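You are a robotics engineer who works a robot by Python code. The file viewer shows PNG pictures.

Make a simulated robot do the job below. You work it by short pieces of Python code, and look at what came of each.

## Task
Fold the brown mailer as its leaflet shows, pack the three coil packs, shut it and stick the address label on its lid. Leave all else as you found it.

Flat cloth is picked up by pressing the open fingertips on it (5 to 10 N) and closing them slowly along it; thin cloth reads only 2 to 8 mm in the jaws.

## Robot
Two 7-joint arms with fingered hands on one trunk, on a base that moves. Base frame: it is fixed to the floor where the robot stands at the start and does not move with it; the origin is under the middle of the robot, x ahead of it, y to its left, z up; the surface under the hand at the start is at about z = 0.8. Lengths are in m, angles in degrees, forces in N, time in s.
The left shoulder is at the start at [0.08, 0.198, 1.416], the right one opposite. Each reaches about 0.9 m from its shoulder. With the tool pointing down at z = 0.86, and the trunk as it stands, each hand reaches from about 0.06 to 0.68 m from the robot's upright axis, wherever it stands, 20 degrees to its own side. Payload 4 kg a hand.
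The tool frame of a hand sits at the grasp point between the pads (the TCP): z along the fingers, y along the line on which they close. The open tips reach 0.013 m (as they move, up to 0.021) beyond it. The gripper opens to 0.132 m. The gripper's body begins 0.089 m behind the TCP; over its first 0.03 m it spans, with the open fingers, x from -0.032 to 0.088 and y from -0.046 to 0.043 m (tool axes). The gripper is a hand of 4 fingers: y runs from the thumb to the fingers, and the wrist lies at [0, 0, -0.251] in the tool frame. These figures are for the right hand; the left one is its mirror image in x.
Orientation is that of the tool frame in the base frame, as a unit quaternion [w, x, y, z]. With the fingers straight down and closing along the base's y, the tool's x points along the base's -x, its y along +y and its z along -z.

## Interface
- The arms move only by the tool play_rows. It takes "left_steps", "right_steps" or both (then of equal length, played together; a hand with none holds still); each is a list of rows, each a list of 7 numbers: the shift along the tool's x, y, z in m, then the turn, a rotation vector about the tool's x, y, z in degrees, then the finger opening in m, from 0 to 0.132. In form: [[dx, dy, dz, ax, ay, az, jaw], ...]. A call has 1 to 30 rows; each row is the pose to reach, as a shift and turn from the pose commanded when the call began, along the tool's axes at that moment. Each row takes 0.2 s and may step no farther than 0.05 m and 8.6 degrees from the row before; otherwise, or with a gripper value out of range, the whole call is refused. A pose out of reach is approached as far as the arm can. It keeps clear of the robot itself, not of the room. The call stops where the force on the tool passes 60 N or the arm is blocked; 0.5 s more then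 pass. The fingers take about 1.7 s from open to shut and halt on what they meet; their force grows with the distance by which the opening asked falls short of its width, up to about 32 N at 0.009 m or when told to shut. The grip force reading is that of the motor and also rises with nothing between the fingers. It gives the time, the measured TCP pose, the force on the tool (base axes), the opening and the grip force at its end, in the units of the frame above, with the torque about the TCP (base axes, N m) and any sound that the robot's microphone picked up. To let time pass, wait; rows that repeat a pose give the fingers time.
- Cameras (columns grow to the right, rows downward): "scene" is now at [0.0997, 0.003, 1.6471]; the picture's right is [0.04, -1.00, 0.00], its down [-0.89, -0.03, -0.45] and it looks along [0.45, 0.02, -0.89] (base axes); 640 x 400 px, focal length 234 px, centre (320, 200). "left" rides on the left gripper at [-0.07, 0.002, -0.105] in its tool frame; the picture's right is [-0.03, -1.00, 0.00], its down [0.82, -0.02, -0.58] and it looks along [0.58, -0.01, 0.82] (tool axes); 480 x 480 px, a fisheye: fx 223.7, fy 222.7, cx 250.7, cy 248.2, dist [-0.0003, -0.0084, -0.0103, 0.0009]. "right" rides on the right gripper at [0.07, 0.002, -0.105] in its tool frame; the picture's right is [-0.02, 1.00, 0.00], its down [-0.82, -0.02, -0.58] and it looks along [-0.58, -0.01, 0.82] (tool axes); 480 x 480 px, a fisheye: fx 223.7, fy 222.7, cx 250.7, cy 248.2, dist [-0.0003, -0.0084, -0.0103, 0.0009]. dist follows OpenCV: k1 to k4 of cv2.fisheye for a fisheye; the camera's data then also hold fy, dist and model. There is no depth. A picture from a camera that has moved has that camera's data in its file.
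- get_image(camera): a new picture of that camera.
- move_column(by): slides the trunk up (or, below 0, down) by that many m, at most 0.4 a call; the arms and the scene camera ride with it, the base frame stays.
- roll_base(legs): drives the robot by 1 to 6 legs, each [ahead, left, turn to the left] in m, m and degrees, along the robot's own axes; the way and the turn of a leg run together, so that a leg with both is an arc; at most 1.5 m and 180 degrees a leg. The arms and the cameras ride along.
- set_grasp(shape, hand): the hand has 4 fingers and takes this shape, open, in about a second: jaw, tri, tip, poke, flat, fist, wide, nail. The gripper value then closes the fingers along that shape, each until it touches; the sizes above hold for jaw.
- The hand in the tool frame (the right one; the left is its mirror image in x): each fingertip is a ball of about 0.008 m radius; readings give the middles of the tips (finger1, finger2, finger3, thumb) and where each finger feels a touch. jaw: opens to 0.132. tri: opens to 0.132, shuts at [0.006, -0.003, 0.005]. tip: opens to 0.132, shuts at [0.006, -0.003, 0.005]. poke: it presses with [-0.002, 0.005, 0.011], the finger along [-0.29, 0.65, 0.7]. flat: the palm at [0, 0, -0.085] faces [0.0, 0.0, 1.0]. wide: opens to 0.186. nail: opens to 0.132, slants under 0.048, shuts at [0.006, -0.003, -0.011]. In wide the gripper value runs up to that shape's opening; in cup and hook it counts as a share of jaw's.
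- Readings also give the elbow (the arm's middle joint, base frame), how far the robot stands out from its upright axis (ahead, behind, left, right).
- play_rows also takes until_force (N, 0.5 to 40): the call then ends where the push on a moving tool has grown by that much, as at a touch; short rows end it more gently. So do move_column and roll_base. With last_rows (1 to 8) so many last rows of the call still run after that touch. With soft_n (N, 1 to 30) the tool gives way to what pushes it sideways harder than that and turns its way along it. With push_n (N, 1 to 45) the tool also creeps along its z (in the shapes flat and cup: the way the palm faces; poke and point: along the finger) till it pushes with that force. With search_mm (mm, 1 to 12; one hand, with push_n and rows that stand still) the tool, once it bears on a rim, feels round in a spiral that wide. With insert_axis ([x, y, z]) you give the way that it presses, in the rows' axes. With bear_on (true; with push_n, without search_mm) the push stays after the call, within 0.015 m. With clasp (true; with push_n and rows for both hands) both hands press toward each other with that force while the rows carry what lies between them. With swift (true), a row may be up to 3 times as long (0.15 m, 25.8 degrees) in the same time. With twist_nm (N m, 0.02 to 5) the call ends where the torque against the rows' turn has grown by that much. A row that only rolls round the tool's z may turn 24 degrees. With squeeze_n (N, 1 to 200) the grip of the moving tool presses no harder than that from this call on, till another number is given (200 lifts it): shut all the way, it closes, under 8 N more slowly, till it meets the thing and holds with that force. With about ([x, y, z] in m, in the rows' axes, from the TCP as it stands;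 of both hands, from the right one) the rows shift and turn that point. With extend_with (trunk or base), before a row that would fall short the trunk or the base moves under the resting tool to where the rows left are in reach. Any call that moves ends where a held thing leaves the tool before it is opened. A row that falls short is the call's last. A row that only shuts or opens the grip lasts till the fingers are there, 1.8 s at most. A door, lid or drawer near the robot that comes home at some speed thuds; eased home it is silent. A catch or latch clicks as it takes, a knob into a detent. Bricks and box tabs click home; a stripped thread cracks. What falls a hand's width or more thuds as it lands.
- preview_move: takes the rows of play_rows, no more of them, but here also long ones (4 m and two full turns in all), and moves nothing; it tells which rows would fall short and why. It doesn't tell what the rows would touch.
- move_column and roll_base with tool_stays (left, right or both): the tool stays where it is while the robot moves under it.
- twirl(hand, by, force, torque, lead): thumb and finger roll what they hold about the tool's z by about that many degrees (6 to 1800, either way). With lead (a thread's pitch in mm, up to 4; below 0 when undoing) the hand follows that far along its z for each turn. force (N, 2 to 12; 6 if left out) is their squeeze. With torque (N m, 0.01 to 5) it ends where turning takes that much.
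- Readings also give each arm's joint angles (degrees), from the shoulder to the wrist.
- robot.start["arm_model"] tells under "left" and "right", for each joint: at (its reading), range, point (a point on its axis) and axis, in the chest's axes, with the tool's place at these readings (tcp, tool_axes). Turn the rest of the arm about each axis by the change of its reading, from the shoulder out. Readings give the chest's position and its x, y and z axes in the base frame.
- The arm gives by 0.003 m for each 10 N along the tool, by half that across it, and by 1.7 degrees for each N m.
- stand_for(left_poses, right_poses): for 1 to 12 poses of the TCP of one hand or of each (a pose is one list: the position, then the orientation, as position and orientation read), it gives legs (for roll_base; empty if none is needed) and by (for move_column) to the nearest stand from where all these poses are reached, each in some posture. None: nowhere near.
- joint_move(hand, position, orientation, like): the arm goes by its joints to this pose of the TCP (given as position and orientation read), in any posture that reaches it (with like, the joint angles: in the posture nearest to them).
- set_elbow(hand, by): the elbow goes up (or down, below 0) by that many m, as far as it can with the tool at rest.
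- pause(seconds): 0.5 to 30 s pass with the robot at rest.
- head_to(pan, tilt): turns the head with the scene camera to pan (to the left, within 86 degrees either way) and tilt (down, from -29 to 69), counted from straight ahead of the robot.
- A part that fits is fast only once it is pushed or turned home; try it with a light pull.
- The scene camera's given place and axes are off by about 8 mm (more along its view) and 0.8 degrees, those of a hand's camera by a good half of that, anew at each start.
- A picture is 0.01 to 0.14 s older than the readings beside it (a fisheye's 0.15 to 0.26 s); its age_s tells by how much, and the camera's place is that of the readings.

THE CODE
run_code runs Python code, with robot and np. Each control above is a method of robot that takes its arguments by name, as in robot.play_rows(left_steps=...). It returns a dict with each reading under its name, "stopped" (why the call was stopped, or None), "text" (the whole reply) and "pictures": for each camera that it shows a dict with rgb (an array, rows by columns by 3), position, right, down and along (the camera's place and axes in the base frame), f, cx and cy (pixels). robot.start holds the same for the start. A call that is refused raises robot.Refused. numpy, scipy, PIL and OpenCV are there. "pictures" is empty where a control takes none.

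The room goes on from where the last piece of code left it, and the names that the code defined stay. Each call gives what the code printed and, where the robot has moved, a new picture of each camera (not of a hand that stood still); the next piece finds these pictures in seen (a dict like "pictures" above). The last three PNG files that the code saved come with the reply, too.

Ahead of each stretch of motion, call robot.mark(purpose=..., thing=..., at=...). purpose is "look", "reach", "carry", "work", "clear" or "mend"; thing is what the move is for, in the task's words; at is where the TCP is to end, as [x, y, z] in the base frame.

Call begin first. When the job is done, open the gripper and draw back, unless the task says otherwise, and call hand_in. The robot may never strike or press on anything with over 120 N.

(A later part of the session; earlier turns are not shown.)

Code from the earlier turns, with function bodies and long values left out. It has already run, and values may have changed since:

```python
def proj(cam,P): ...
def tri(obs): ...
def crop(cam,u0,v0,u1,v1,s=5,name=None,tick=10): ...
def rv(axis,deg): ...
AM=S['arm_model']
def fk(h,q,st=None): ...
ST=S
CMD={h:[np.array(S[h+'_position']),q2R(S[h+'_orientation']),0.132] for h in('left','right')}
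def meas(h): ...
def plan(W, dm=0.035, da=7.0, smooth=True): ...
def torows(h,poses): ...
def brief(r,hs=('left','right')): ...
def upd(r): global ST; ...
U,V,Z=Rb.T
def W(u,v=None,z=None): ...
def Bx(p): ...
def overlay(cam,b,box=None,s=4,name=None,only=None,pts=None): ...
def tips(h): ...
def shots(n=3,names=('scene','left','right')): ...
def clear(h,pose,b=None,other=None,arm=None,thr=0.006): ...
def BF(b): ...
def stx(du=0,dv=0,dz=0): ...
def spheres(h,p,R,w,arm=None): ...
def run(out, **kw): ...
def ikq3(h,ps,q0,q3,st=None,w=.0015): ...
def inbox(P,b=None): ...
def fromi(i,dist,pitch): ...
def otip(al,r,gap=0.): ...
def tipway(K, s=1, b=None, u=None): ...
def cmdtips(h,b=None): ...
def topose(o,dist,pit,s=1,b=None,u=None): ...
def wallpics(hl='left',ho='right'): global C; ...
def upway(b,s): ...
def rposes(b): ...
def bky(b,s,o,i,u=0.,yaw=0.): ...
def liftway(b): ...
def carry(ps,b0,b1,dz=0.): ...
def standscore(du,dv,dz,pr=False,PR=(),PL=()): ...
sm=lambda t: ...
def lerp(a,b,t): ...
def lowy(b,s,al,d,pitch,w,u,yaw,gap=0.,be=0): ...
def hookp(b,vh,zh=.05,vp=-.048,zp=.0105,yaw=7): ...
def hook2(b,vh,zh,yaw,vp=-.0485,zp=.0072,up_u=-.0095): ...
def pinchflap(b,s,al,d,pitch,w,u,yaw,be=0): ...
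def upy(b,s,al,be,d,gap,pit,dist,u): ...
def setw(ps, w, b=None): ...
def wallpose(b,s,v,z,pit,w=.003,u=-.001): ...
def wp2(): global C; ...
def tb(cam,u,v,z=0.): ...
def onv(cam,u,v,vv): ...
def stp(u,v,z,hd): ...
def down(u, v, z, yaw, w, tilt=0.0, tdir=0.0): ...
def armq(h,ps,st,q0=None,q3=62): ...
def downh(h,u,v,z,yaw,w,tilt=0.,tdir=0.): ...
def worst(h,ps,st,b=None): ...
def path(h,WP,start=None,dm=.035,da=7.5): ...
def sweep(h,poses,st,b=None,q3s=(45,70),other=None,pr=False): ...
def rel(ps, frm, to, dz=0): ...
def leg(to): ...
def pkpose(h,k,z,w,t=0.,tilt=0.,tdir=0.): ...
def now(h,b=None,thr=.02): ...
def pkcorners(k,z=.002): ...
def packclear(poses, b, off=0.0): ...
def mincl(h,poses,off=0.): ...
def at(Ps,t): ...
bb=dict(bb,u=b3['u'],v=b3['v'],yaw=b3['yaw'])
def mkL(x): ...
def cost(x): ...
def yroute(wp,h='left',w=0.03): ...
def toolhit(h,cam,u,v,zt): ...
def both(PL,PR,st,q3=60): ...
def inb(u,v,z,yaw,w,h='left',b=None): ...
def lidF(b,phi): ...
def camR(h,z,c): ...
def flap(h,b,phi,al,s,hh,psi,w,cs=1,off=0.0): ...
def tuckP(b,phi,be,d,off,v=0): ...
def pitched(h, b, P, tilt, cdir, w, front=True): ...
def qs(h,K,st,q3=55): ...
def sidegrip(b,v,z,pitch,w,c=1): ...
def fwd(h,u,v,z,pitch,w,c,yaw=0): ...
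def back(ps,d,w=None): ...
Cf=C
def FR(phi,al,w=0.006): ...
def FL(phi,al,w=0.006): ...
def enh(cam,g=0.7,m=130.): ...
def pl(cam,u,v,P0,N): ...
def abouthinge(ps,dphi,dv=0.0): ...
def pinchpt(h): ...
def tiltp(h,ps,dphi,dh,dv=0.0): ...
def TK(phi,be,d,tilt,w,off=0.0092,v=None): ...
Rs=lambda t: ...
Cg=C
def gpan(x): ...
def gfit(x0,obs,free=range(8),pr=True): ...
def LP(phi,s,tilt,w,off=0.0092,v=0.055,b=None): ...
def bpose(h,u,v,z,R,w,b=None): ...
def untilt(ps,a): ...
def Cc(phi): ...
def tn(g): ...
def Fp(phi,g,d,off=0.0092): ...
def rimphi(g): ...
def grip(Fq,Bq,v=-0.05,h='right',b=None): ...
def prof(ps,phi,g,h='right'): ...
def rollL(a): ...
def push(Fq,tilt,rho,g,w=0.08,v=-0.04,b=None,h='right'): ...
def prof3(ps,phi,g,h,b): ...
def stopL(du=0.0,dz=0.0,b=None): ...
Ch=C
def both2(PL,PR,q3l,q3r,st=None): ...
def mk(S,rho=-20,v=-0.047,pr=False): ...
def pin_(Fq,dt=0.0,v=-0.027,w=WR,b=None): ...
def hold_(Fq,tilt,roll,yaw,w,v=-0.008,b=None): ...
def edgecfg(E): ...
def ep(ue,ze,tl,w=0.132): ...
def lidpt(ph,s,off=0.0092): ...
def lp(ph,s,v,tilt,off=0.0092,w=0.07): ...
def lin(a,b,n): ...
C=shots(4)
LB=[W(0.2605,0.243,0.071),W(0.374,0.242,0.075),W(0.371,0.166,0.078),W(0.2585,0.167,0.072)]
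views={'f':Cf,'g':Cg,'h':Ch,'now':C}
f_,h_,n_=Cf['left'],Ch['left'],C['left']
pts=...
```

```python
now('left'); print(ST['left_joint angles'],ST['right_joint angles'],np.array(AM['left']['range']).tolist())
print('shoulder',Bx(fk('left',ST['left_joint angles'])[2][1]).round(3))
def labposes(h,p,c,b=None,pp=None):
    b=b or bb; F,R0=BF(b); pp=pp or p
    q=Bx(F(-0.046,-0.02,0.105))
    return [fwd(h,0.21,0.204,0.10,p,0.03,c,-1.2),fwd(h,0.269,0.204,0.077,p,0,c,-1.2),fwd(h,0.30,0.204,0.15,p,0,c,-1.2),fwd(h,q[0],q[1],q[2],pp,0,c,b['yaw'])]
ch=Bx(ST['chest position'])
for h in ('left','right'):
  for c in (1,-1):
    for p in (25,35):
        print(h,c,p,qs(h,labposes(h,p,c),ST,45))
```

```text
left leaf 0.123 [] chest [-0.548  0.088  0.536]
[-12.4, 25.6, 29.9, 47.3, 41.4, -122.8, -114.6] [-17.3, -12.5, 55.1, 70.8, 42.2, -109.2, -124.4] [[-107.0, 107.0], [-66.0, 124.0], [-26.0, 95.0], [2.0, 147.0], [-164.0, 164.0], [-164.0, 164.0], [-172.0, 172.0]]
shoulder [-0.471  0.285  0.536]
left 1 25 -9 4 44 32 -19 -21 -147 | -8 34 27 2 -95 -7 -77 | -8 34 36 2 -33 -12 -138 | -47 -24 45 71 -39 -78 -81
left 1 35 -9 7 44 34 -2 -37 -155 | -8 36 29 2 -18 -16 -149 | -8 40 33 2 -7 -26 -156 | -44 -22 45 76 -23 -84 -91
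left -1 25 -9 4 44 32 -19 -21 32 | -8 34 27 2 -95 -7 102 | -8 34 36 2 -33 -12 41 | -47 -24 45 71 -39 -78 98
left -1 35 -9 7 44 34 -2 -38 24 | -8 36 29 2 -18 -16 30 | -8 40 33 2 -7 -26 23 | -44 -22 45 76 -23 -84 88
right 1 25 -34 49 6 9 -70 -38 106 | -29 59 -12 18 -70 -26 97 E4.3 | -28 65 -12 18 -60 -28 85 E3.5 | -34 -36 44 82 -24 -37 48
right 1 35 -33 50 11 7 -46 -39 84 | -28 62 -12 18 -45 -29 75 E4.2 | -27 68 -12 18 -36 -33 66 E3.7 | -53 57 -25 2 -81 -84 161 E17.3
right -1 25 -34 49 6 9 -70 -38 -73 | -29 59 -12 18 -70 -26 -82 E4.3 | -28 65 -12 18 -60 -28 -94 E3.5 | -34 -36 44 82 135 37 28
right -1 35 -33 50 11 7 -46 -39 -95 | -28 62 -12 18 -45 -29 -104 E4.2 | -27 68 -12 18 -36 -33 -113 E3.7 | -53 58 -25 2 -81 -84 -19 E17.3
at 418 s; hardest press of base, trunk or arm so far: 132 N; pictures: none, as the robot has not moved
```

```python
def rpress(u,v,z,tilt=15,roll=15,yaw=0,w=0.0,b=None):
    b=b or bb; F,R0=BF(b); t=np.radians(tilt); R=camR('right',R0@np.array([np.sin(t),0,-np.cos(t)]),-R0[:,1])
    R=rv((0,0,1),yaw)@rv(tuple(R0[:,0]),roll)@R
    return (F(u,v,z)-0.005*R[:,2],R,w)
res=[]
K=labposes('left',28,1); KRp=[rpress(0.045,-0.02,0.083,10,15),rpress(-0.045,-0.02,0.083,10,15)]
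for su in (-0.548,-0.52,-0.49):
  for sv in (0.088,0.03,-0.03,-0.09):
    for sz in (0.536,0.46):
      for hd in (0,15):
        s=stp(su,sv,sz,hd)
        a,ea=ikq3('left',K[1],np.array([-8,20,45,30,-10,-25,-150.]),45,s)
        b_,eb=ikq3('left',K[3],np.array([-40,-20,45,70,-30,-80,-90.]),45,s)
        c1,e1=ikq3('right',KRp[0],np.array([-17,0,50,60,42,-110,-124.]),50,s)
        c2,e2_=ikq3('right',KRp[1],c1,50,s)
        print((su,sv,sz,hd),a.round().astype(int),round(ea,1),b_.round().astype(int),'R',c1[[0,1,3,5]].round().astype(int),round(e1,1),c2[[1,3]].round().astype(int))
```

```text
(-0.548, 0.088, 0.536, 0) [  -8   34   30    2  -57   -9 -115] 0.0 [-47 -24  45  73 -35 -80 -85] R [-18  18  25 -99] 0.0 [-4 60]
(-0.548, 0.088, 0.536, 15) [ -24   59  -12   19  -48   -9 -124] 2.4 [-57 -15  45  62 -36 -74 -88] R [  -2    4   48 -111] 0.0 [-15  74]
(-0.548, 0.088, 0.46, 0) [  -8   19   45   20   -9  -27 -155] 0.0 [-47 -23  45  86 -27 -90 -93] R [ -18   19   37 -117] 0.0 [ 0 68]
(-0.548, 0.088, 0.46, 15) [ -24   50   18    4  -30  -14 -139] 0.0 [-57 -14  45  76 -27 -84 -97] R [  -2    7   58 -130] 0.0 [-10  83]
(-0.548, 0.03, 0.536, 0) [  -2   31   34    2   -9   -5 -168] 0.0 [-39 -32  45  81 -35 -72 -93] R [-24  26  10 -89] 0.0 [ 1 53]
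(-0.548, 0.03, 0.536, 15) [ -18   59  -12   19  -18   -5 -158] 1.8 [-50 -22  45  71 -35 -68 -96] R [  -8    8   41 -106] 0.0 [-11  69]
(-0.548, 0.03, 0.46, 0) [  -2   17   45   23    5  -27 -171] 0.0 [ -39  -31   45   94  -26  -83 -101] R [ -24   25   27 -109] 0.0 [ 4 62]
(-0.548, 0.03, 0.46, 15) [ -18   46   24    2   -7  -12 -166] 0.0 [ -50  -21   45   84  -25  -79 -105] R [  -8   11   51 -124] 0.0 [-6 77]
(-0.548, -0.03, 0.536, 0) [   2   31   32    2   -8   -4 -172] 1.4 [ -28  -38   45   87  -34  -61 -103] R [-29  40   2 -80] 0.0 [ 7 43]
(-0.548, -0.03, 0.536, 15) [ -14   60  -12   17   -7   -3 -172] 2.0 [ -41  -28   45   77  -33  -59 -106] R [-14  15  29 -98] 0.0 [-5 61]
(-0.548, -0.03, 0.46, 0) [   3   38  -12   71   13  -42 -172] 1.0 [ -28  -37   45  100  -23  -73 -112] R [-29  36   7 -95] 0.0 [10 53]
(-0.548, -0.03, 0.46, 15) [ -14   52  -12   46    6  -29 -172] 1.0 [ -41  -27   45   90  -22  -72 -114] R [ -14   17   41 -116] 0.0 [-1 70]
(-0.548, -0.09, 0.536, 0) [   7   36   26    2  -11   -1 -172] 2.7 [ -15  -43   45   90  -29  -49 -118] R [-34  61   9 -75] 0.0 [16 28]
(-0.548, -0.09, 0.536, 15) [  -7   59  -12   19 -126   10  -64] 2.3 [ -30  -32   45   81  -27  -50 -119] R [-20  28   8 -84] 0.0 [ 2 50]
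(-0.548, -0.09, 0.46, 0) [   7   40  -12   70   14  -43 -172] 2.5 [ -15  -42   45  104  -17  -63 -126] R [-34  53   2 -86] 0.0 [18 40]
(-0.548, -0.09, 0.46, 15) [ -10   50   19    2   -5  -10 -172] 2.5 [ -30  -31   45   94  -16  -64 -126] R [ -20   26   25 -105] 0.0 [ 6 60]
(-0.52, 0.088, 0.536, 0) [  -9   19   45    5  -40  -12 -131] 0.0 [-51 -28  45  77 -34 -84 -81] R [ -19   10   38 -105] 0.0 [-9 67]
(-0.52, 0.088, 0.536, 15) [ -24   57  -10   18  -64   -9 -107] 0.0 [-60 -19  45  67 -35 -78 -86] R [  -3   -2   57 -115] 0.0 [-20  81]
(-0.52, 0.088, 0.46, 0) [  -9   10   45   35   -5  -34 -155] 0.0 [-51 -27  45  90 -27 -94 -90] R [ -19   13   48 -123] 0.0 [-5 76]
(-0.52, 0.088, 0.46, 15) [ -24   33   40    2  -24  -18 -144] 0.0 [-60 -18  45  80 -27 -88 -94] R [  -3    2   66 -135] 0.0 [-14  89]
(-0.52, 0.03, 0.536, 0) [  -2   16   45   11   -2  -11 -172] 0.0 [-43 -36  45  85 -35 -75 -89] R [-25  16  28 -98] 0.0 [-5 61]
(-0.52, 0.03, 0.536, 15) [ -18   47    8    9  -35   -4 -142] 0.0 [-53 -27  45  75 -35 -71 -94] R [  -9    2   50 -110] 0.0 [-16  75]
(-0.52, 0.03, 0.46, 0) [  -2    9   45   37    7  -34 -169] 0.0 [-43 -35  45  98 -27 -86 -97] R [ -25   18   39 -116] 0.0 [ 0 69]
(-0.52, 0.03, 0.46, 15) [ -18   30   44    2   -4  -16 -167] 0.0 [ -53  -25   45   88  -26  -82 -102] R [  -9    6   59 -128] 0.0 [-10  84]
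(-0.52, -0.03, 0.536, 0) [   2   18   48    2   -6   -6 -172] 1.4 [-32 -43  45  90 -35 -64 -99] R [-31  27   8 -86] 0.0 [ 2 51]
(-0.52, -0.03, 0.536, 15) [ -12   63   -8    2  -38    7 -148] 0.0 [ -43  -33   45   82  -33  -62 -103] R [ -16    9   40 -103] 0.0 [-10  68]
(-0.52, -0.03, 0.46, 0) [   4   33  -12   80   16  -46 -172] 0.8 [ -32  -42   45  104  -25  -75 -108] R [ -31   26   26 -106] 0.0 [ 5 60]
(-0.52, -0.03, 0.46, 15) [ -13   44  -12   61   10  -37 -172] 0.8 [ -43  -32   45   95  -23  -74 -112] R [ -16   12   50 -121] 0.0 [-5 76]
(-0.52, -0.09, 0.536, 0) [   7   20   45    2   -9   -5 -172] 2.9 [ -18  -48   45   94  -32  -50 -114] R [-36  45   2 -77] 0.0 [10 38]
(-0.52, -0.09, 0.536, 15) [  -6   56   -7   17 -112   11  -78] 0.0 [ -32  -37   45   86  -29  -51 -117] R [-21  18  25 -93] 0.0 [-2 57]
(-0.52, -0.09, 0.46, 0) [   8   34  -12   79   17  -48 -172] 2.4 [ -18  -48   45  108  -19  -63 -123] R [-36  41   2 -90] 0.0 [13 48]
(-0.52, -0.09, 0.46, 15) [  -9   45  -12   60   10  -37 -172] 2.3 [ -32  -36   45   99  -17  -65 -124] R [ -21   19   37 -111] 0.0 [ 2 66]
(-0.49, 0.088, 0.536, 0) [  -9    7   45   26  -19  -20 -147] 0.0 [-55 -31  45  80 -33 -89 -77] R [ -20    4   48 -110] 0.0 [-15  74]
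(-0.49, 0.088, 0.536, 15) [ -25   32   32    2  -59  -10 -112] 0.0 [-64 -23  45  72 -35 -82 -83] R [  -4   -8   65 -118] 0.0 [-25  87]
(-0.49, 0.088, 0.46, 0) [  -9    3   45   46   -3  -39 -155] 0.0 [-55 -30  45  93 -27 -99 -85] R [ -20    7   58 -129] 0.0 [-10  83]
(-0.49, 0.088, 0.46, 15) [ -25   18   45   21  -12  -28 -151] 0.0 [-64 -22  45  85 -27 -92 -91] R [  -4   -3   74 -139] 0.0 [-19  96]
(-0.49, 0.03, 0.536, 0) [  -2    5   45   29    2  -20 -171] 0.0 [-47 -40  45  88 -35 -80 -84] R [ -26    9   40 -104] 0.0 [-10  68]
(-0.49, 0.03, 0.536, 15) [ -19   29   36    2  -23   -6 -153] 0.0 [-57 -31  45  80 -35 -74 -90] R [ -11   -3   59 -113] 0.0 [-21  82]
(-0.49, 0.03, 0.46, 0) [  -2    2   45   48    8  -38 -168] 0.0 [-47 -39  45 102 -27 -90 -92] R [ -26   12   50 -122] 0.0 [-5 77]
(-0.49, 0.03, 0.46, 15) [ -19   16   45   25    2  -29 -167] 0.0 [-56 -30  45  93 -26 -85 -99] R [ -11    1   68 -133] 0.0 [-15  90]
(-0.49, -0.03, 0.536, 0) [   3   27  -12   75    8  -33 -172] 1.4 [-36 -48  45  94 -37 -67 -93] R [-32  17  26 -95] 0.0 [-4 59]
(-0.49, -0.03, 0.536, 15) [ -14   28   36    2   -7   -5 -172] 1.0 [ -47  -38   45   86  -34  -64 -100] R [ -18    3   50 -107] 0.0 [-14  74]
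(-0.49, -0.03, 0.46, 0) [   4   27  -12   89   18  -50 -172] 0.7 [ -36  -48   45  108  -27  -78 -102] R [ -32   18   38 -113] 0.0 [ 1 68]
(-0.49, -0.03, 0.46, 15) [ -13   37  -11   73   14  -42 -172] 0.6 [ -47  -37   45   99  -24  -76 -108] R [ -18    6   59 -125] 0.0 [-9 82]
(-0.49, -0.09, 0.536, 0) [   7    8   58    2   -8   -6 -172] 3.0 [ -20  -54   45   97  -35  -51 -109] R [-37  32   2 -80] 0.0 [ 5 47]
(-0.49, -0.09, 0.536, 15) [  -9   31   32    2  -10   -3 -172] 2.4 [ -34  -43   45   90  -31  -52 -113] R [-23  11  36 -99] 0.0 [-7 64]
(-0.49, -0.09, 0.46, 0) [   9   29  -12   88   19  -52 -172] 2.3 [ -20  -54   45  112  -23  -63 -118] R [ -37   29   20 -101] 0.0 [ 8 56]
(-0.49, -0.09, 0.46, 15) [  -8   38  -12   72   14  -44 -172] 2.2 [ -34  -42   45  104  -19  -65 -122] R [ -23   14   47 -117] 0.0 [-3 72]
at 418 s; hardest press of base, trunk or arm so far: 132 N; pictures: none, as the robot has not moved
```

```python
L0=tuple(CMD['left']); l1=(L0[0]-0.013*Z,L0[1],L0[2])
PL=lin(L0,l1,4)
robot.mark(purpose='work',thing="press the mailer's lid shut",at=[float(x) for x in PL[-1][0]])
r=run({'left':PL+[PL[-1]]*2},until_force=16)
print(r.get('sound'),[inbox(t).round(4).tolist() for t in tips('left')])
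C=shots(2); overlay(C['right'],dict(bb,lid=90,tuck=90),box=(120,60,380,340),s=4,name='c1.png',only=['front','lid','oR'])
```

```text
t 419.3 stopped: None
  left p [0.4335 0.1583 0.8892] err [0.4 1.  7.3] 0.7 F [-1.2, -0.7, 14.1] T [-0.29, 0.61, -0.02] w 0.0705 g 0.1 q [ -12.   27.   28.   46.   40. -121. -116.]
  * left_mean force [-1.81, -0.5, 14.26]
  * left_touch [[-0.0207, 0.0451, 0.0143], [0.0162, 0.0464, 0.0138], None, None]
  * right_mean force [-0.04, -0.03, -0.25]
  * left joints allow a turn about the tool's z of [50.0, -300.0]
  * hardest press of base, trunk or arm so far 132 N
  * stops so far 4
None [[0.0289, 0.0457, 0.0821], [0.0247, 0.0104, 0.0811], [0.1125, 0.0035, 0.0869], [0.1146, 0.0398, 0.0862]]
at 419 s; hardest press of base, trunk or arm so far: 132 N; pictures: scene, left, c1.png
```

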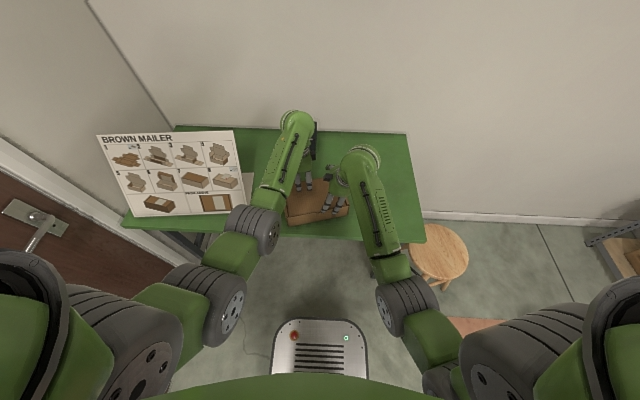

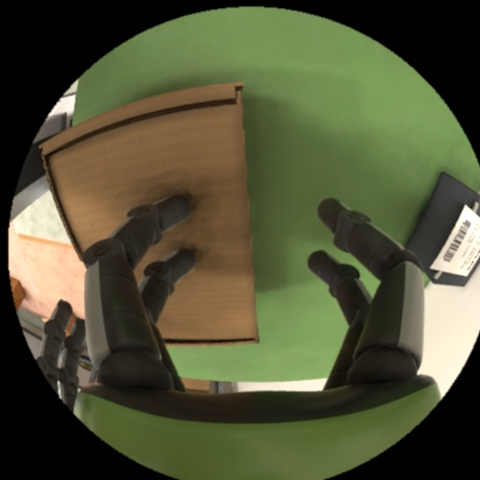

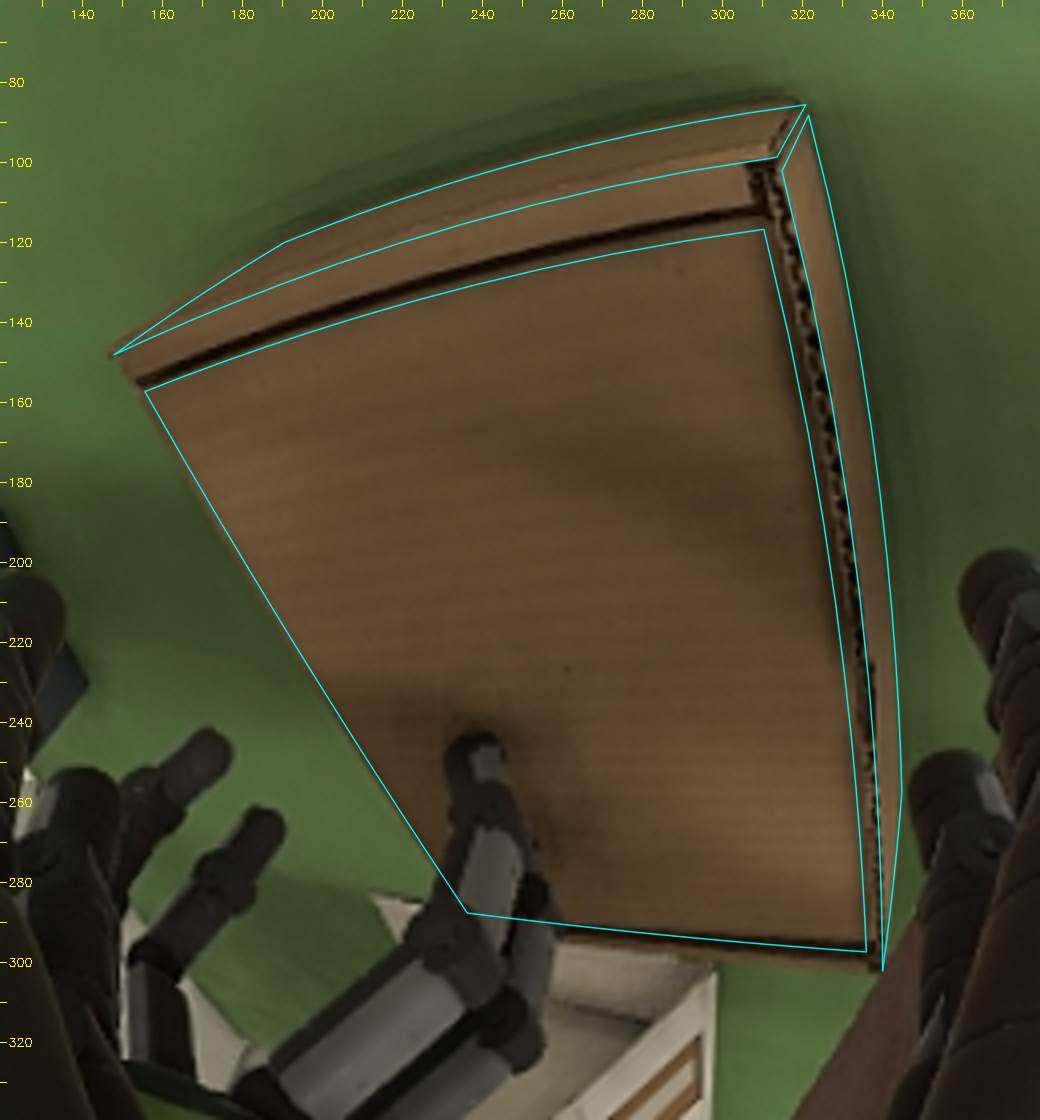

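```python
bb.update(u=0.0108,v=0.1335,yaw=15.2,lid=90,tuck=90); eub,evb=BF(bb)[1][:,0],BF(bb)[1][:,1]
DZ=0.105
L0=tuple(CMD['left'])
upz=lambda ps,d:(ps[0]+d*Z,ps[1],ps[2])
pre=fwd('left',0.222,0.204,0.086,30,0.03,1,-1.2)
wl=[(L0[0]+0.035*Z+0.003*U,L0[1],0.066),fwd('left',0.14,0.19,0.17,60,0.048,1,5),upz(pre,DZ)]
waitR=rpress(0.04,-0.135,0.115,20,8,0,0.004)
R0_=tuple(CMD['right'])
wr=[(R0_[0]+0.02*Z-0.01*V,R0_[1],0.12),rpress(0.01,-0.11,0.19,20,11,-6,0.06),upz(waitR,DZ)]
out=plan({'left':wl,'right':wr},dm=0.03,da=6.5)
PL,PR=out['left'],out['right']; print(len(PL))
print(both2(PL,PR,35,55)); sweep('left',PL,ST,bb,(28,45)); sweep('right',PR,ST,bb,(45,60))
s2=stx(0,0,-DZ)
K=labposes('left',30,1)
for q3 in (10,30,45,60,80): print(q3,qs('left',[pre]+K[1:],s2,q3))
sweep('left',[pre]+K[1:],s2,bb,(20,45,70))
KR=[waitR,rpress(0.045,-0.02,0.085,20,0,0,0.004),rpress(-0.05,-0.005,0.085,15,0,0,0.004)]
for q3 in (40,60): print(q3,qs('right',KR,s2,q3))
print(both([K[3]]*2,KR[:2],s2,45))
```

```text
10
('53cm 58cm 65cm 74cm 81cm 87cm 93cm 99cm 105cm 112cm', -11)
q3 28: q1 -13..-9 q2>=13 q6>=-126 q7 -154..-112 e0.0 leaf 93@9 {}
q3 45: q1 -13..-9 q2>=7 q6>=-118 q7 -155..-117 e0.0 leaf 93@9 {}
q3 45: q1 -16..-7 q2>=-6 q6>=-130 q7 -134..-120 e0.0 leaf 296@0 {}
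q3 60: q1 -16..-7 q2>=-13 q6>=-123 q7 -139..-124 e0.0 leaf 296@0 {}
10 -9 21 10 76 5 -56 -154 | -8 30 10 59 2 -47 -156 | -8 39 10 57 6 -55 -156 | -46 -1 9 112 -17 -101 -99
30 -9 13 30 61 4 -52 -154 | -8 23 29 43 0 -43 -156 | -8 32 30 40 4 -50 -157 | -46 -12 30 100 -19 -99 -98
45 -9 7 45 48 2 -48 -155 | -8 19 44 26 -2 -36 -156 | -8 29 45 23 1 -43 -157 | -46 -20 45 90 -21 -96 -97
60 -9 3 59 31 -1 -41 -155 | -8 21 58 2 -9 -26 -154 | -8 30 56 2 -2 -34 -157 | -46 -28 60 78 -23 -92 -95
80 -9 4 78 2 -8 -29 -153 | -8 21 58 2 -9 -26 -154 | -8 30 56 2 -2 -34 -157 | -46 -39 80 62 -27 -86 -91
q3 20: q1 -46..-8 q2>=-6 q6>=-100 q7 -156..-99 e0.0 leaf 111@0 {'front/mid': (8, 3)}
q3 45: q1 -46..-8 q2>=-20 q6>=-96 q7 -157..-97 e0.0 leaf 111@0 {'front/mid': (8, 3)}
q3 70: q1 -46..-8 q2>=-33 q6>=-89 q7 -157..-93 e0.0 leaf 111@0 {'front/mid': (8, 3)}
40 -7 17 39 66 59 -133 -132 | -25 16 39 62 39 -123 -127 | -28 5 40 82 58 -150 -105
60 -7 9 59 48 52 -123 -139 | -25 9 59 43 34 -114 -132 | -28 -4 60 66 48 -138 -114
((-0.063, 1, 'wrist/fore'), [3, -62])
at 419 s; hardest press of base, trunk or arm so far: 132 N; pictures: none, as the robot has not moved
```

```python
def rtack(u,v,z,tilt,roll,yaw=0,w=0.004,b=None):
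    # (u,v,z): middle of the lower (outer) pair of tips
    b=b or bb; F,R0=BF(b); p,R,_=rpress(u,v,z,tilt,roll,yaw,w,b)
    return (p-0.018*R[:,0],R,w)
for tilt,roll,yaw in [(10,25,0),(5,30,0),(0,30,0),(5,38,0),(0,38,0),(10,38,0),(-5,35,0),(5,38,-10),(5,45,0)]:
    k=rtack(0.04,-0.02,0.083,tilt,roll,yaw)
    print((tilt,roll,yaw),[both([K[3]],[k],s2,q)[0] for q in (35,55)],qs('right',[k],s2,50),clear('right',k,bb,thr=0.02))
```

```text
(10, 25, 0) [(-0.028, 0, 'wrist/fore'), (-0.025, 0, 'wrist/fore')] -14 19 49 41 67 -122 -129 ['back/tip 14', 'lid/tip -0']
(5, 30, 0) [(-0.021, 0, 'wrist/fore'), (-0.012, 0, 'wrist/fore')] -12 24 49 30 73 -123 -131 ['back/dist 13', 'lid/tip 1']
(0, 30, 0) [(-0.016, 0, 'wrist/fore'), (0.009, 0, 'wrist/fore')] -12 32 49 16 73 -123 -134 ['back/dist 11', 'lid/tip 1']
(5, 38, 0) [(-0.008, 0, 'wrist/fore'), (0.001, 0, 'wrist/fore')] -8 24 49 26 80 -121 -135 ['back/dist 12', 'lid/tip 1']
(0, 38, 0) [(-0.003, 0, 'wrist/fore'), (0.019, 0, 'tip/mid')] -9 33 49 11 79 -120 -140 ['back/dist 11', 'lid/tip 1']
(10, 38, 0) [(-0.005, 0, 'wrist/fore'), (-0.004, 0, 'wrist/fore')] -8 18 49 37 78 -118 -134 ['back/dist 14', 'lid/tip 0']
(-5, 35, 0) [(0.011, 0, 'wrist/fore'), (0.024, 0, 'tip/mid')] -10 44 43 2 75 -120 -142 ['back/dist 10', 'lid/tip 1']
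(5, 38, -10) [(-0.006, 0, 'wrist/fore'), (-0.006, 0, 'wrist/fore')] -9 17 49 39 77 -117 -126 ['back/dist 13', 'lid/tip 1']
(5, 45, 0) [(0.004, 0, 'wrist/fore'), (0.013, 0, 'wrist/fore')] -6 25 49 22 85 -118 -140 ['back/dist 12', 'lid/tip 1']
at 419 s; hardest press of base, trunk or arm so far: 132 N; pictures: none, as the robot has not moved
```

```python
def lab(P,yawL,pitch,skew,w):
    # P: pinch point (ball middle); label axis at yawL, hanging `pitch` down; hand skewed about the label's normal
    _,R,_=fwd('left',0,0,0,pitch,w,1,yawL); n=rv((0,0,1),yawL)@(np.sin(np.radians(pitch))*U+np.cos(np.radians(pitch))*Z)
    R=rv(tuple(n),skew)@R
    return (P-0.005*R[:,2],R,w)
F,R0=BF(bb)
for sz in (0.43,0.50,0.56):
  s3=stx(0,0,sz-0.536)
  for skew,pp in [(0,30),(0,20),(-12,25),(-18,20)]:
    kl=lab(F(-0.042,-0.02,0.108),bb['yaw'],pp,skew,0)
    o=[]
    for tilt,roll in [(5,35),(15,35),(10,50)]:
        k=rtack(0.04,-0.02,0.083,tilt,roll)
        o.append(([int(1000*both([kl],[k],s3,q)[0][0]) for q in (35,55)],qs('right',[k],s3,50).split()[3]))
    print(sz,skew,pp,qs('left',[kl],s3,45),o)
q,_=ikq3('right',rtack(0.04,-0.02,0.083,5,35),np.array([-10,20,50,30,75,-120,-135.]),50,s2); print(Bx(fk('right',q,s2)[2]).round(3))
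q,_=ikq3('left',K[3],np.array([-46,-20,45,90,-21,-96,-97.]),45,s2); print(Bx(fk('left',q,s2)[2]).round(3))
```

```text
0.43 0 30 -46 -19 45 90 -20 -97 -97 [([-13, -6], '28'), ([0, -5], '47'), ([12, 12], '30')]
0.43 0 20 -49 -23 45 87 -35 -87 -91 [([-5, 13], '28'), ([-14, -8], '47'), ([9, 14], '30')]
0.43 -12 25 -42 -30 44 97 -23 -74 -107 [([17, 17], '28'), ([9, 9], '47'), ([17, 17], '30')]
0.43 -18 20 -39 -35 44 98 -29 -58 -112 [([18, 18], '28'), ([8, 8], '47'), ([19, 19], '30')]
0.5 0 30 -46 -22 45 80 -27 -86 -91 [([2, 13], '15'), ([-2, 6], '38'), ([12, 12], '13')]
0.5 0 20 -49 -24 45 75 -42 -80 -82 [([15, 15], '15'), ([3, 7], '38'), ([14, 14], '13')]
0.5 -12 25 -42 -32 44 86 -33 -63 -100 [([17, 17], '15'), ([9, 9], '38'), ([17, 17], '13')]
0.5 -18 20 -39 -36 44 86 -41 -48 -101 [([18, 18], '15'), ([8, 8], '38'), ([19, 19], '13')]
0.56 0 30 -46 -23 44 69 -33 -78 -84 [([13, 13], '2'), ([6, 6], '25'), ([12, 12], '5')]
0.56 0 20 -49 -23 44 62 -49 -75 -72 [([15, 15], '2'), ([7, 7], '25'), ([14, 14], '5')]
0.56 -12 25 -42 -31 44 74 -43 -55 -90 [([17, 17], '2'), ([9, 9], '25'), ([17, 17], '5')]
0.56 -18 20 -39 -35 44 73 -55 -42 -87 [([18, 18], '2'), ([8, 8], '25'), ([19, 19], '5')]
[[-0.47  -0.109  0.53 ]
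 [-0.47  -0.108  0.43 ]
 [-0.401 -0.096  0.277]
 [-0.233 -0.064  0.268]
 [-0.131 -0.045  0.255]
 [ 0.068 -0.008  0.303]
 [ 0.063  0.032  0.245]]
[[-0.473  0.287  0.53 ]
 [-0.473  0.287  0.43 ]
 [-0.513  0.328  0.273]
 [-0.442  0.255  0.135]
 [-0.37   0.18   0.143]
 [-0.238  0.045  0.231]
 [-0.18   0.061  0.196]]
at 419 s; hardest press of base, trunk or arm so far: 132 N; pictures: none, as the robot has not moved
```

```python
def armgap(kl,kr,st,q3l,q3r):
    ql,_=ikq3('left',kl,np.array([-46,-20,45,90,-21,-96,-97.]),q3l,st); qr,e=ikq3('right',kr,np.array([-10,20,50,30,75,-120,-135.]),q3r,st)
    A,ra,na=spheres('left',*kl,fk('left',ql,st)[2]); B,rb_,nb=spheres('right',*kr,fk('right',qr,st)[2])
    D=np.linalg.norm(A[:,None]-B[None],axis=2)-ra[:,None]-rb_[None]
    m=np.array([n in('fore','wrist','neck') for n in nb]); return int(D[:,m].min()*1000),int(D.min()*1000)
for sz in (0.45,0.50):
  s3=stx(0,0,sz-0.536)
  for pp in (20,30,45):
    kl=lab(F(-0.042,-0.02,0.108),bb['yaw'],pp,0,0)
    o=[]
    for tilt,roll in [(8,45),(10,55),(18,55),(15,62)]:
        k=rtack(0.04,-0.02,0.083,tilt,roll)
        o.append(([armgap(kl,k,s3,35,q)[0] for q in (35,60)],armgap(kl,k,s3,35,50)[1]))
    print(sz,pp,o)
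  for tilt,roll in [(8,45),(10,55),(18,55),(15,62)]:
        k=rtack(0.04,-0.02,0.083,tilt,roll); print('   ',qs('right',[k],s3,50),clear('right',k,bb,thr=0.012))
  print('pick',[qs('left',[K[1]],s3,q) for q in (20,35)])
```

```text
0.45 20 [([8, 38], 13), ([18, 50], 14), ([13, 23], 9), ([21, 40], 11)]
0.45 30 [([3, 16], 6), ([17, 29], 13), ([26, 22], 5), ([27, 29], 8)]
0.45 45 [([29, 18], 10), ([44, 30], 7), ([65, 51], 0), ([63, 44], 2)]
    -6 20 49 26 83 -114 -142 ['lid/tip 1']
    -3 20 49 21 91 -110 -149 ['back/dist 12', 'lid/tip 1']
    -3 9 49 38 88 -104 -147 ['lid/tip -0']
    -1 14 49 25 96 -105 -152 ['lid/tip 0', 'oR/cam 12', 'sR/cam 12']
pick ['-8 26 20 48 0 -41 -156', '-8 22 34 33 -2 -36 -156']
0.5 20 [([30, 75], 13), ([41, 76], 14), ([24, 53], 9), ([37, 70], 11)]
0.5 30 [([12, 45], 12), ([24, 49], 13), ([22, 35], 5), ([28, 47], 8)]
0.5 45 [([18, 25], 10), ([31, 34], 7), ([50, 42], 0), ([45, 41], 2)]
    -6 22 49 14 78 -103 -155 ['lid/tip 1']
    -3 24 49 3 87 -100 -165 ['back/dist 12', 'lid/tip 1']
    -2 10 49 27 86 -96 -158 ['lid/tip -0']
    -1 19 49 8 94 -98 -167 ['lid/tip 0', 'oR/cam 12', 'sR/cam 12']
pick ['-8 28 20 36 -7 -29 -155', '-8 26 34 17 -13 -22 -152']
at 419 s; hardest press of base, trunk or arm so far: 132 N; pictures: none, as the robot has not moved
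```

```python
DZ=0.07
pre=fwd('left',0.220,0.204,0.088,27,0.03,1,-1.2)
wl=[(L0[0]+0.035*Z+0.003*U,L0[1],0.066),fwd('left',0.135,0.19,0.15,60,0.048,1,5),upz(pre,DZ)]
waitR=rtack(0.04,-0.115,0.125,12,50)
wr=[(R0_[0]+0.015*Z-0.012*V,R0_[1],0.12),rpress(0.01,-0.105,0.175,16,32,-6,0.06),upz(waitR,DZ)]
out=plan({'left':wl,'right':wr},dm=0.03,da=6.5)
PL,PR=out['left'],out['right']; print(len(PL))
print(both2(PL,PR,30,55)); sweep('left',PL,ST,bb,(28,40)); sweep('right',PR,ST,bb,(45,60))
s2=stx(0,0,-DZ); print(clear('left',pre,bb,thr=0.03),clear('right',waitR,bb,thr=0.03))
for h,P_ in (('left',PL),('right',PR)):
    pv=robot.preview_move(**{h+'_steps':torows(h,P_)}); print(pv['text'][:300])
```

```text
11
('57cm 64cm 74cm 85pt 93cd 94cd 93ct 92ct 90ct 90ct 91ct', -11)
q3 28: q1 -13..-9 q2>=11 q6>=-126 q7 -155..-112 e0.0 leaf 95@9 {}
q3 40: q1 -13..-9 q2>=6 q6>=-120 q7 -154..-115 e0.0 leaf 95@9 {}
q3 45: q1 -15..5 q2>=-6 q6>=-123 q7 -143..-120 e0.0 leaf 297@0 {}
q3 60: q1 -15..5 q2>=-13 q6>=-117 q7 -154..-124 e0.0 leaf 297@0 {}
[] []
every row is in reach
left fingertips at the last pose, as now bent (base frame): [[0.555, 0.234, 0.918], [0.562, 0.199, 0.917], [0.6, 0.208, 0.995], [0.593, 0.243, 0.994]]
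every row is in reach
right fingertips at the last pose, as now bent (base frame): [[0.405, -0.004, 0.984], [0.395, 0.017, 1.012], [0.532, 0.065, 1.033], [0.544, 0.045, 1.005]]
at 419 s; hardest press of base, trunk or arm so far: 132 N; pictures: scene
```

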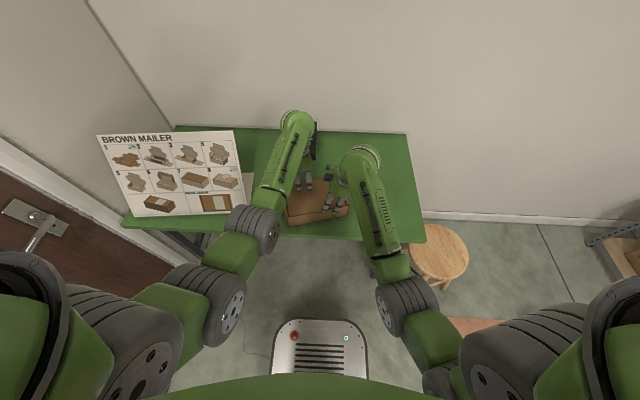

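```python
robot.mark(purpose='reach',thing="address label on its dispenser",at=[float(x) for x in pre[0]])
r=run({'left':PL,'right':PR})
if not r['stopped']:
    r=upd(robot.move_column(by=-DZ)); print(r['stopped'])
    for h in ('left','right'): CMD[h][0]=CMD[h][0]-DZ*Z
    brief(r)
    print([ (meas(h)[0]-CMD[h][0]).round(4) for h in ('left','right')]); now('left',bb); now('right',bb)
C=shots(3)
overlay(C['right'],bb,s=2,name='c1.png',only=['front','lid','oR'])
crop(C['left'],100,100,400,400,s=3,name='c2.png',tick=20)
```

```text
t 422.3 stopped: None
  left p [0.5722 0.2201 0.9577] err [ 0.3  0.4 -0.3] 0.2 F [-0.1, -0.1, 0.7] T [-0.01, -0.03, -0.04] w 0.031 g 0.0 q [ -10.   16.   17.   69.   -0.  -45. -155.]
  right p [0.4706 0.026  1.0122] err [ 0.  -1.   0.3] 0.2 F [0.8, -0.1, -0.7] T [-0.03, 0.01, -0.01] w 0.0064 g 0.1 q [   5.   24.   44.   32.   96. -124. -141.]
  * left joints allow a turn about the tool's z of [10.0, -320.0]
  * right joints allow a turn about the tool's z of [320.0, -40.0]
  * hardest press of base, trunk or arm so far 132 N
  * stops so far 4
None
t 423.7 stopped: None
  left p [0.5715 0.2192 0.8881] err [-0.4 -0.5  0.1] 0.2 F [0.2, -1.0, 0.4] T [-0.04, 0.01, 0.01] w 0.031 g 0.0 q [ -10.   17.   14.   70.   -0.  -45. -155.]
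  right p [0.4702 0.0263 0.9433] err [-0.4 -0.7  1.4] 0.2 F [0.0, 0.1, 0.3] T [-0.01, 0.01, 0.02] w 0.003 g 0.0 q [   5.   24.   43.   33.   96. -124. -141.]
  * hardest press of base, trunk or arm so far 132 N
  * stops so far 4
[array([-0.0004, -0.0005,  0.0001]), array([-0.0004, -0.0007,  0.0014])]
left leaf 0.110 [] chest [-0.547  0.088  0.468]
right leaf 0.320 [] chest [-0.547  0.088  0.468]
at 424 s; hardest press of base, trunk or arm so far: 132 N; pictures: scene, right, left, c1.png, c2.png
```

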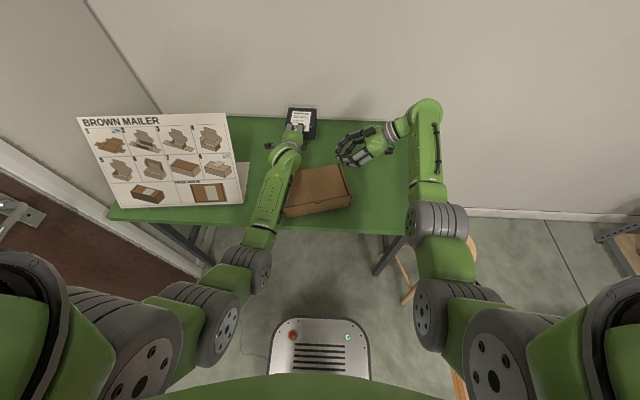

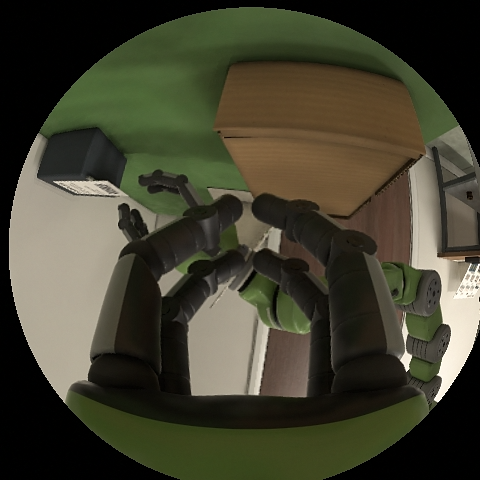

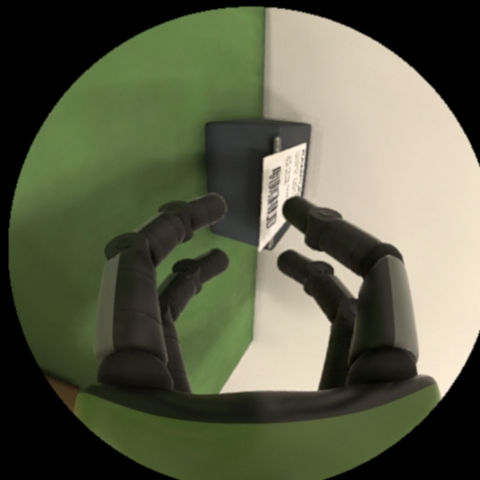

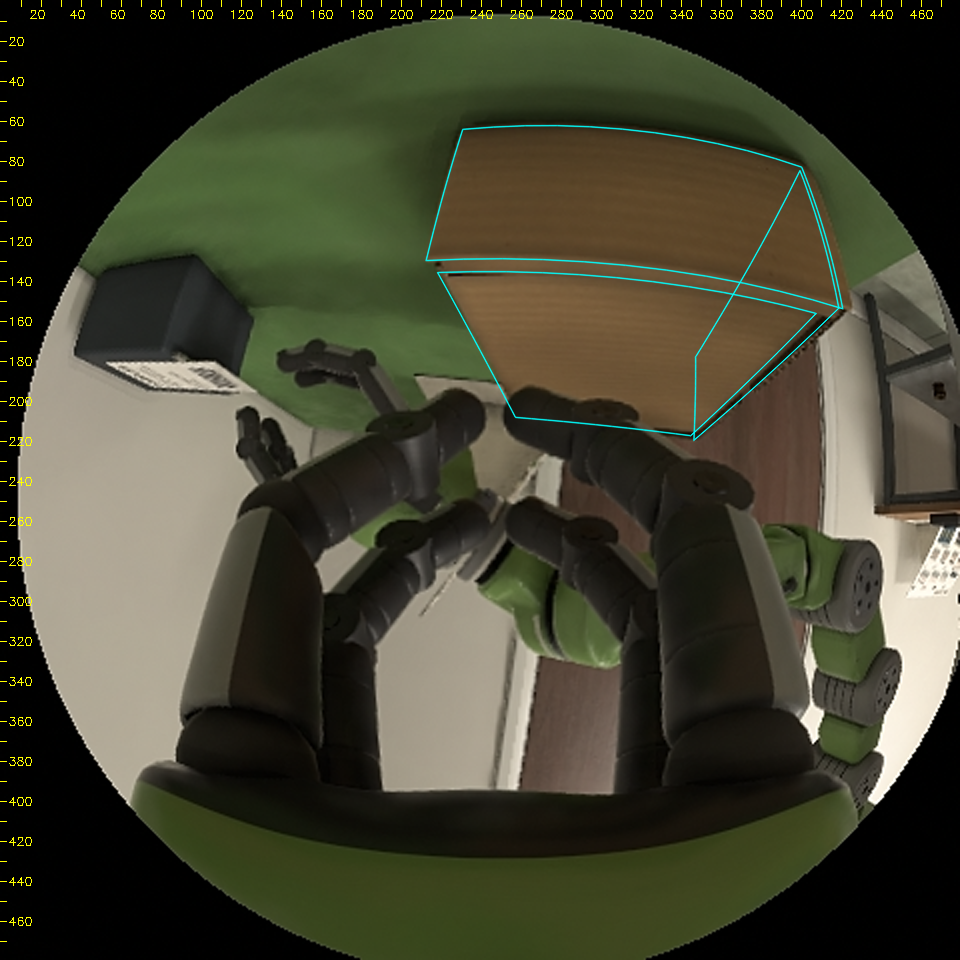

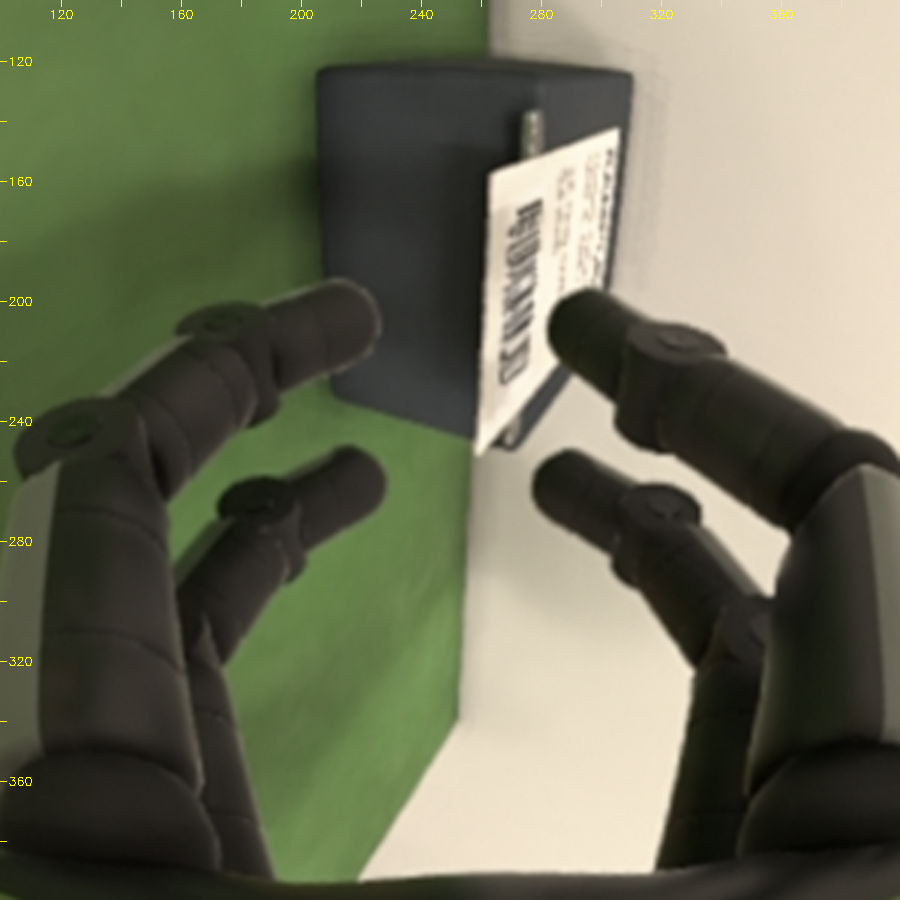

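```python
Cj=dict(C)
crop(C['right'],200,50,440,230,s=4,name='c1.png',tick=20)
crop(C['right'],30,120,200,250,s=6,name='c2.png',tick=10)
crop(C['scene'],260,100,380,225,s=8,name='c3.png',tick=10)
LB=[W(0.26,0.243,0.0745),W(0.375,0.2405,0.075),W(0.3755,0.1634,0.075),W(0.259,0.1655,0.0745)]
for n in ('left','right','scene'): print(n,np.array([proj(C[n],p) for p in LB]).round(1).tolist(),'tips',np.array([proj(C[n],p) for p in tips('left')]).round(1).tolist())
print([Bx(t).round(4).tolist() for t in tips('left')])
```

```text
left [[266.2, 157.5], [307.3, 142.3], [300.4, 203.8], [261.1, 253.2]] tips [[215.0, 211.4], [218.7, 262.6], [291.7, 264.1], [298.2, 211.7]]
right [[128.6, 194.5], [76.7, 191.7], [51.1, 179.0], [106.5, 178.6]] tips [[150.8, 186.6], [142.9, 178.3], [122.5, 206.8], [132.8, 211.6]]
scene [[288.3, 130.4], [292.1, 111.0], [310.7, 111.5], [308.2, 131.3]] tips [[292.8, 140.9], [302.1, 141.4], [302.2, 129.1], [292.4, 128.8]]
[[0.2139, 0.2213, 0.0652], [0.2132, 0.1856, 0.0652], [0.2342, 0.1849, 0.1065], [0.235, 0.2216, 0.1054]]
at 424 s; hardest press of base, trunk or arm so far: 132 N; pictures: c1.png, c2.png, c3.png
```

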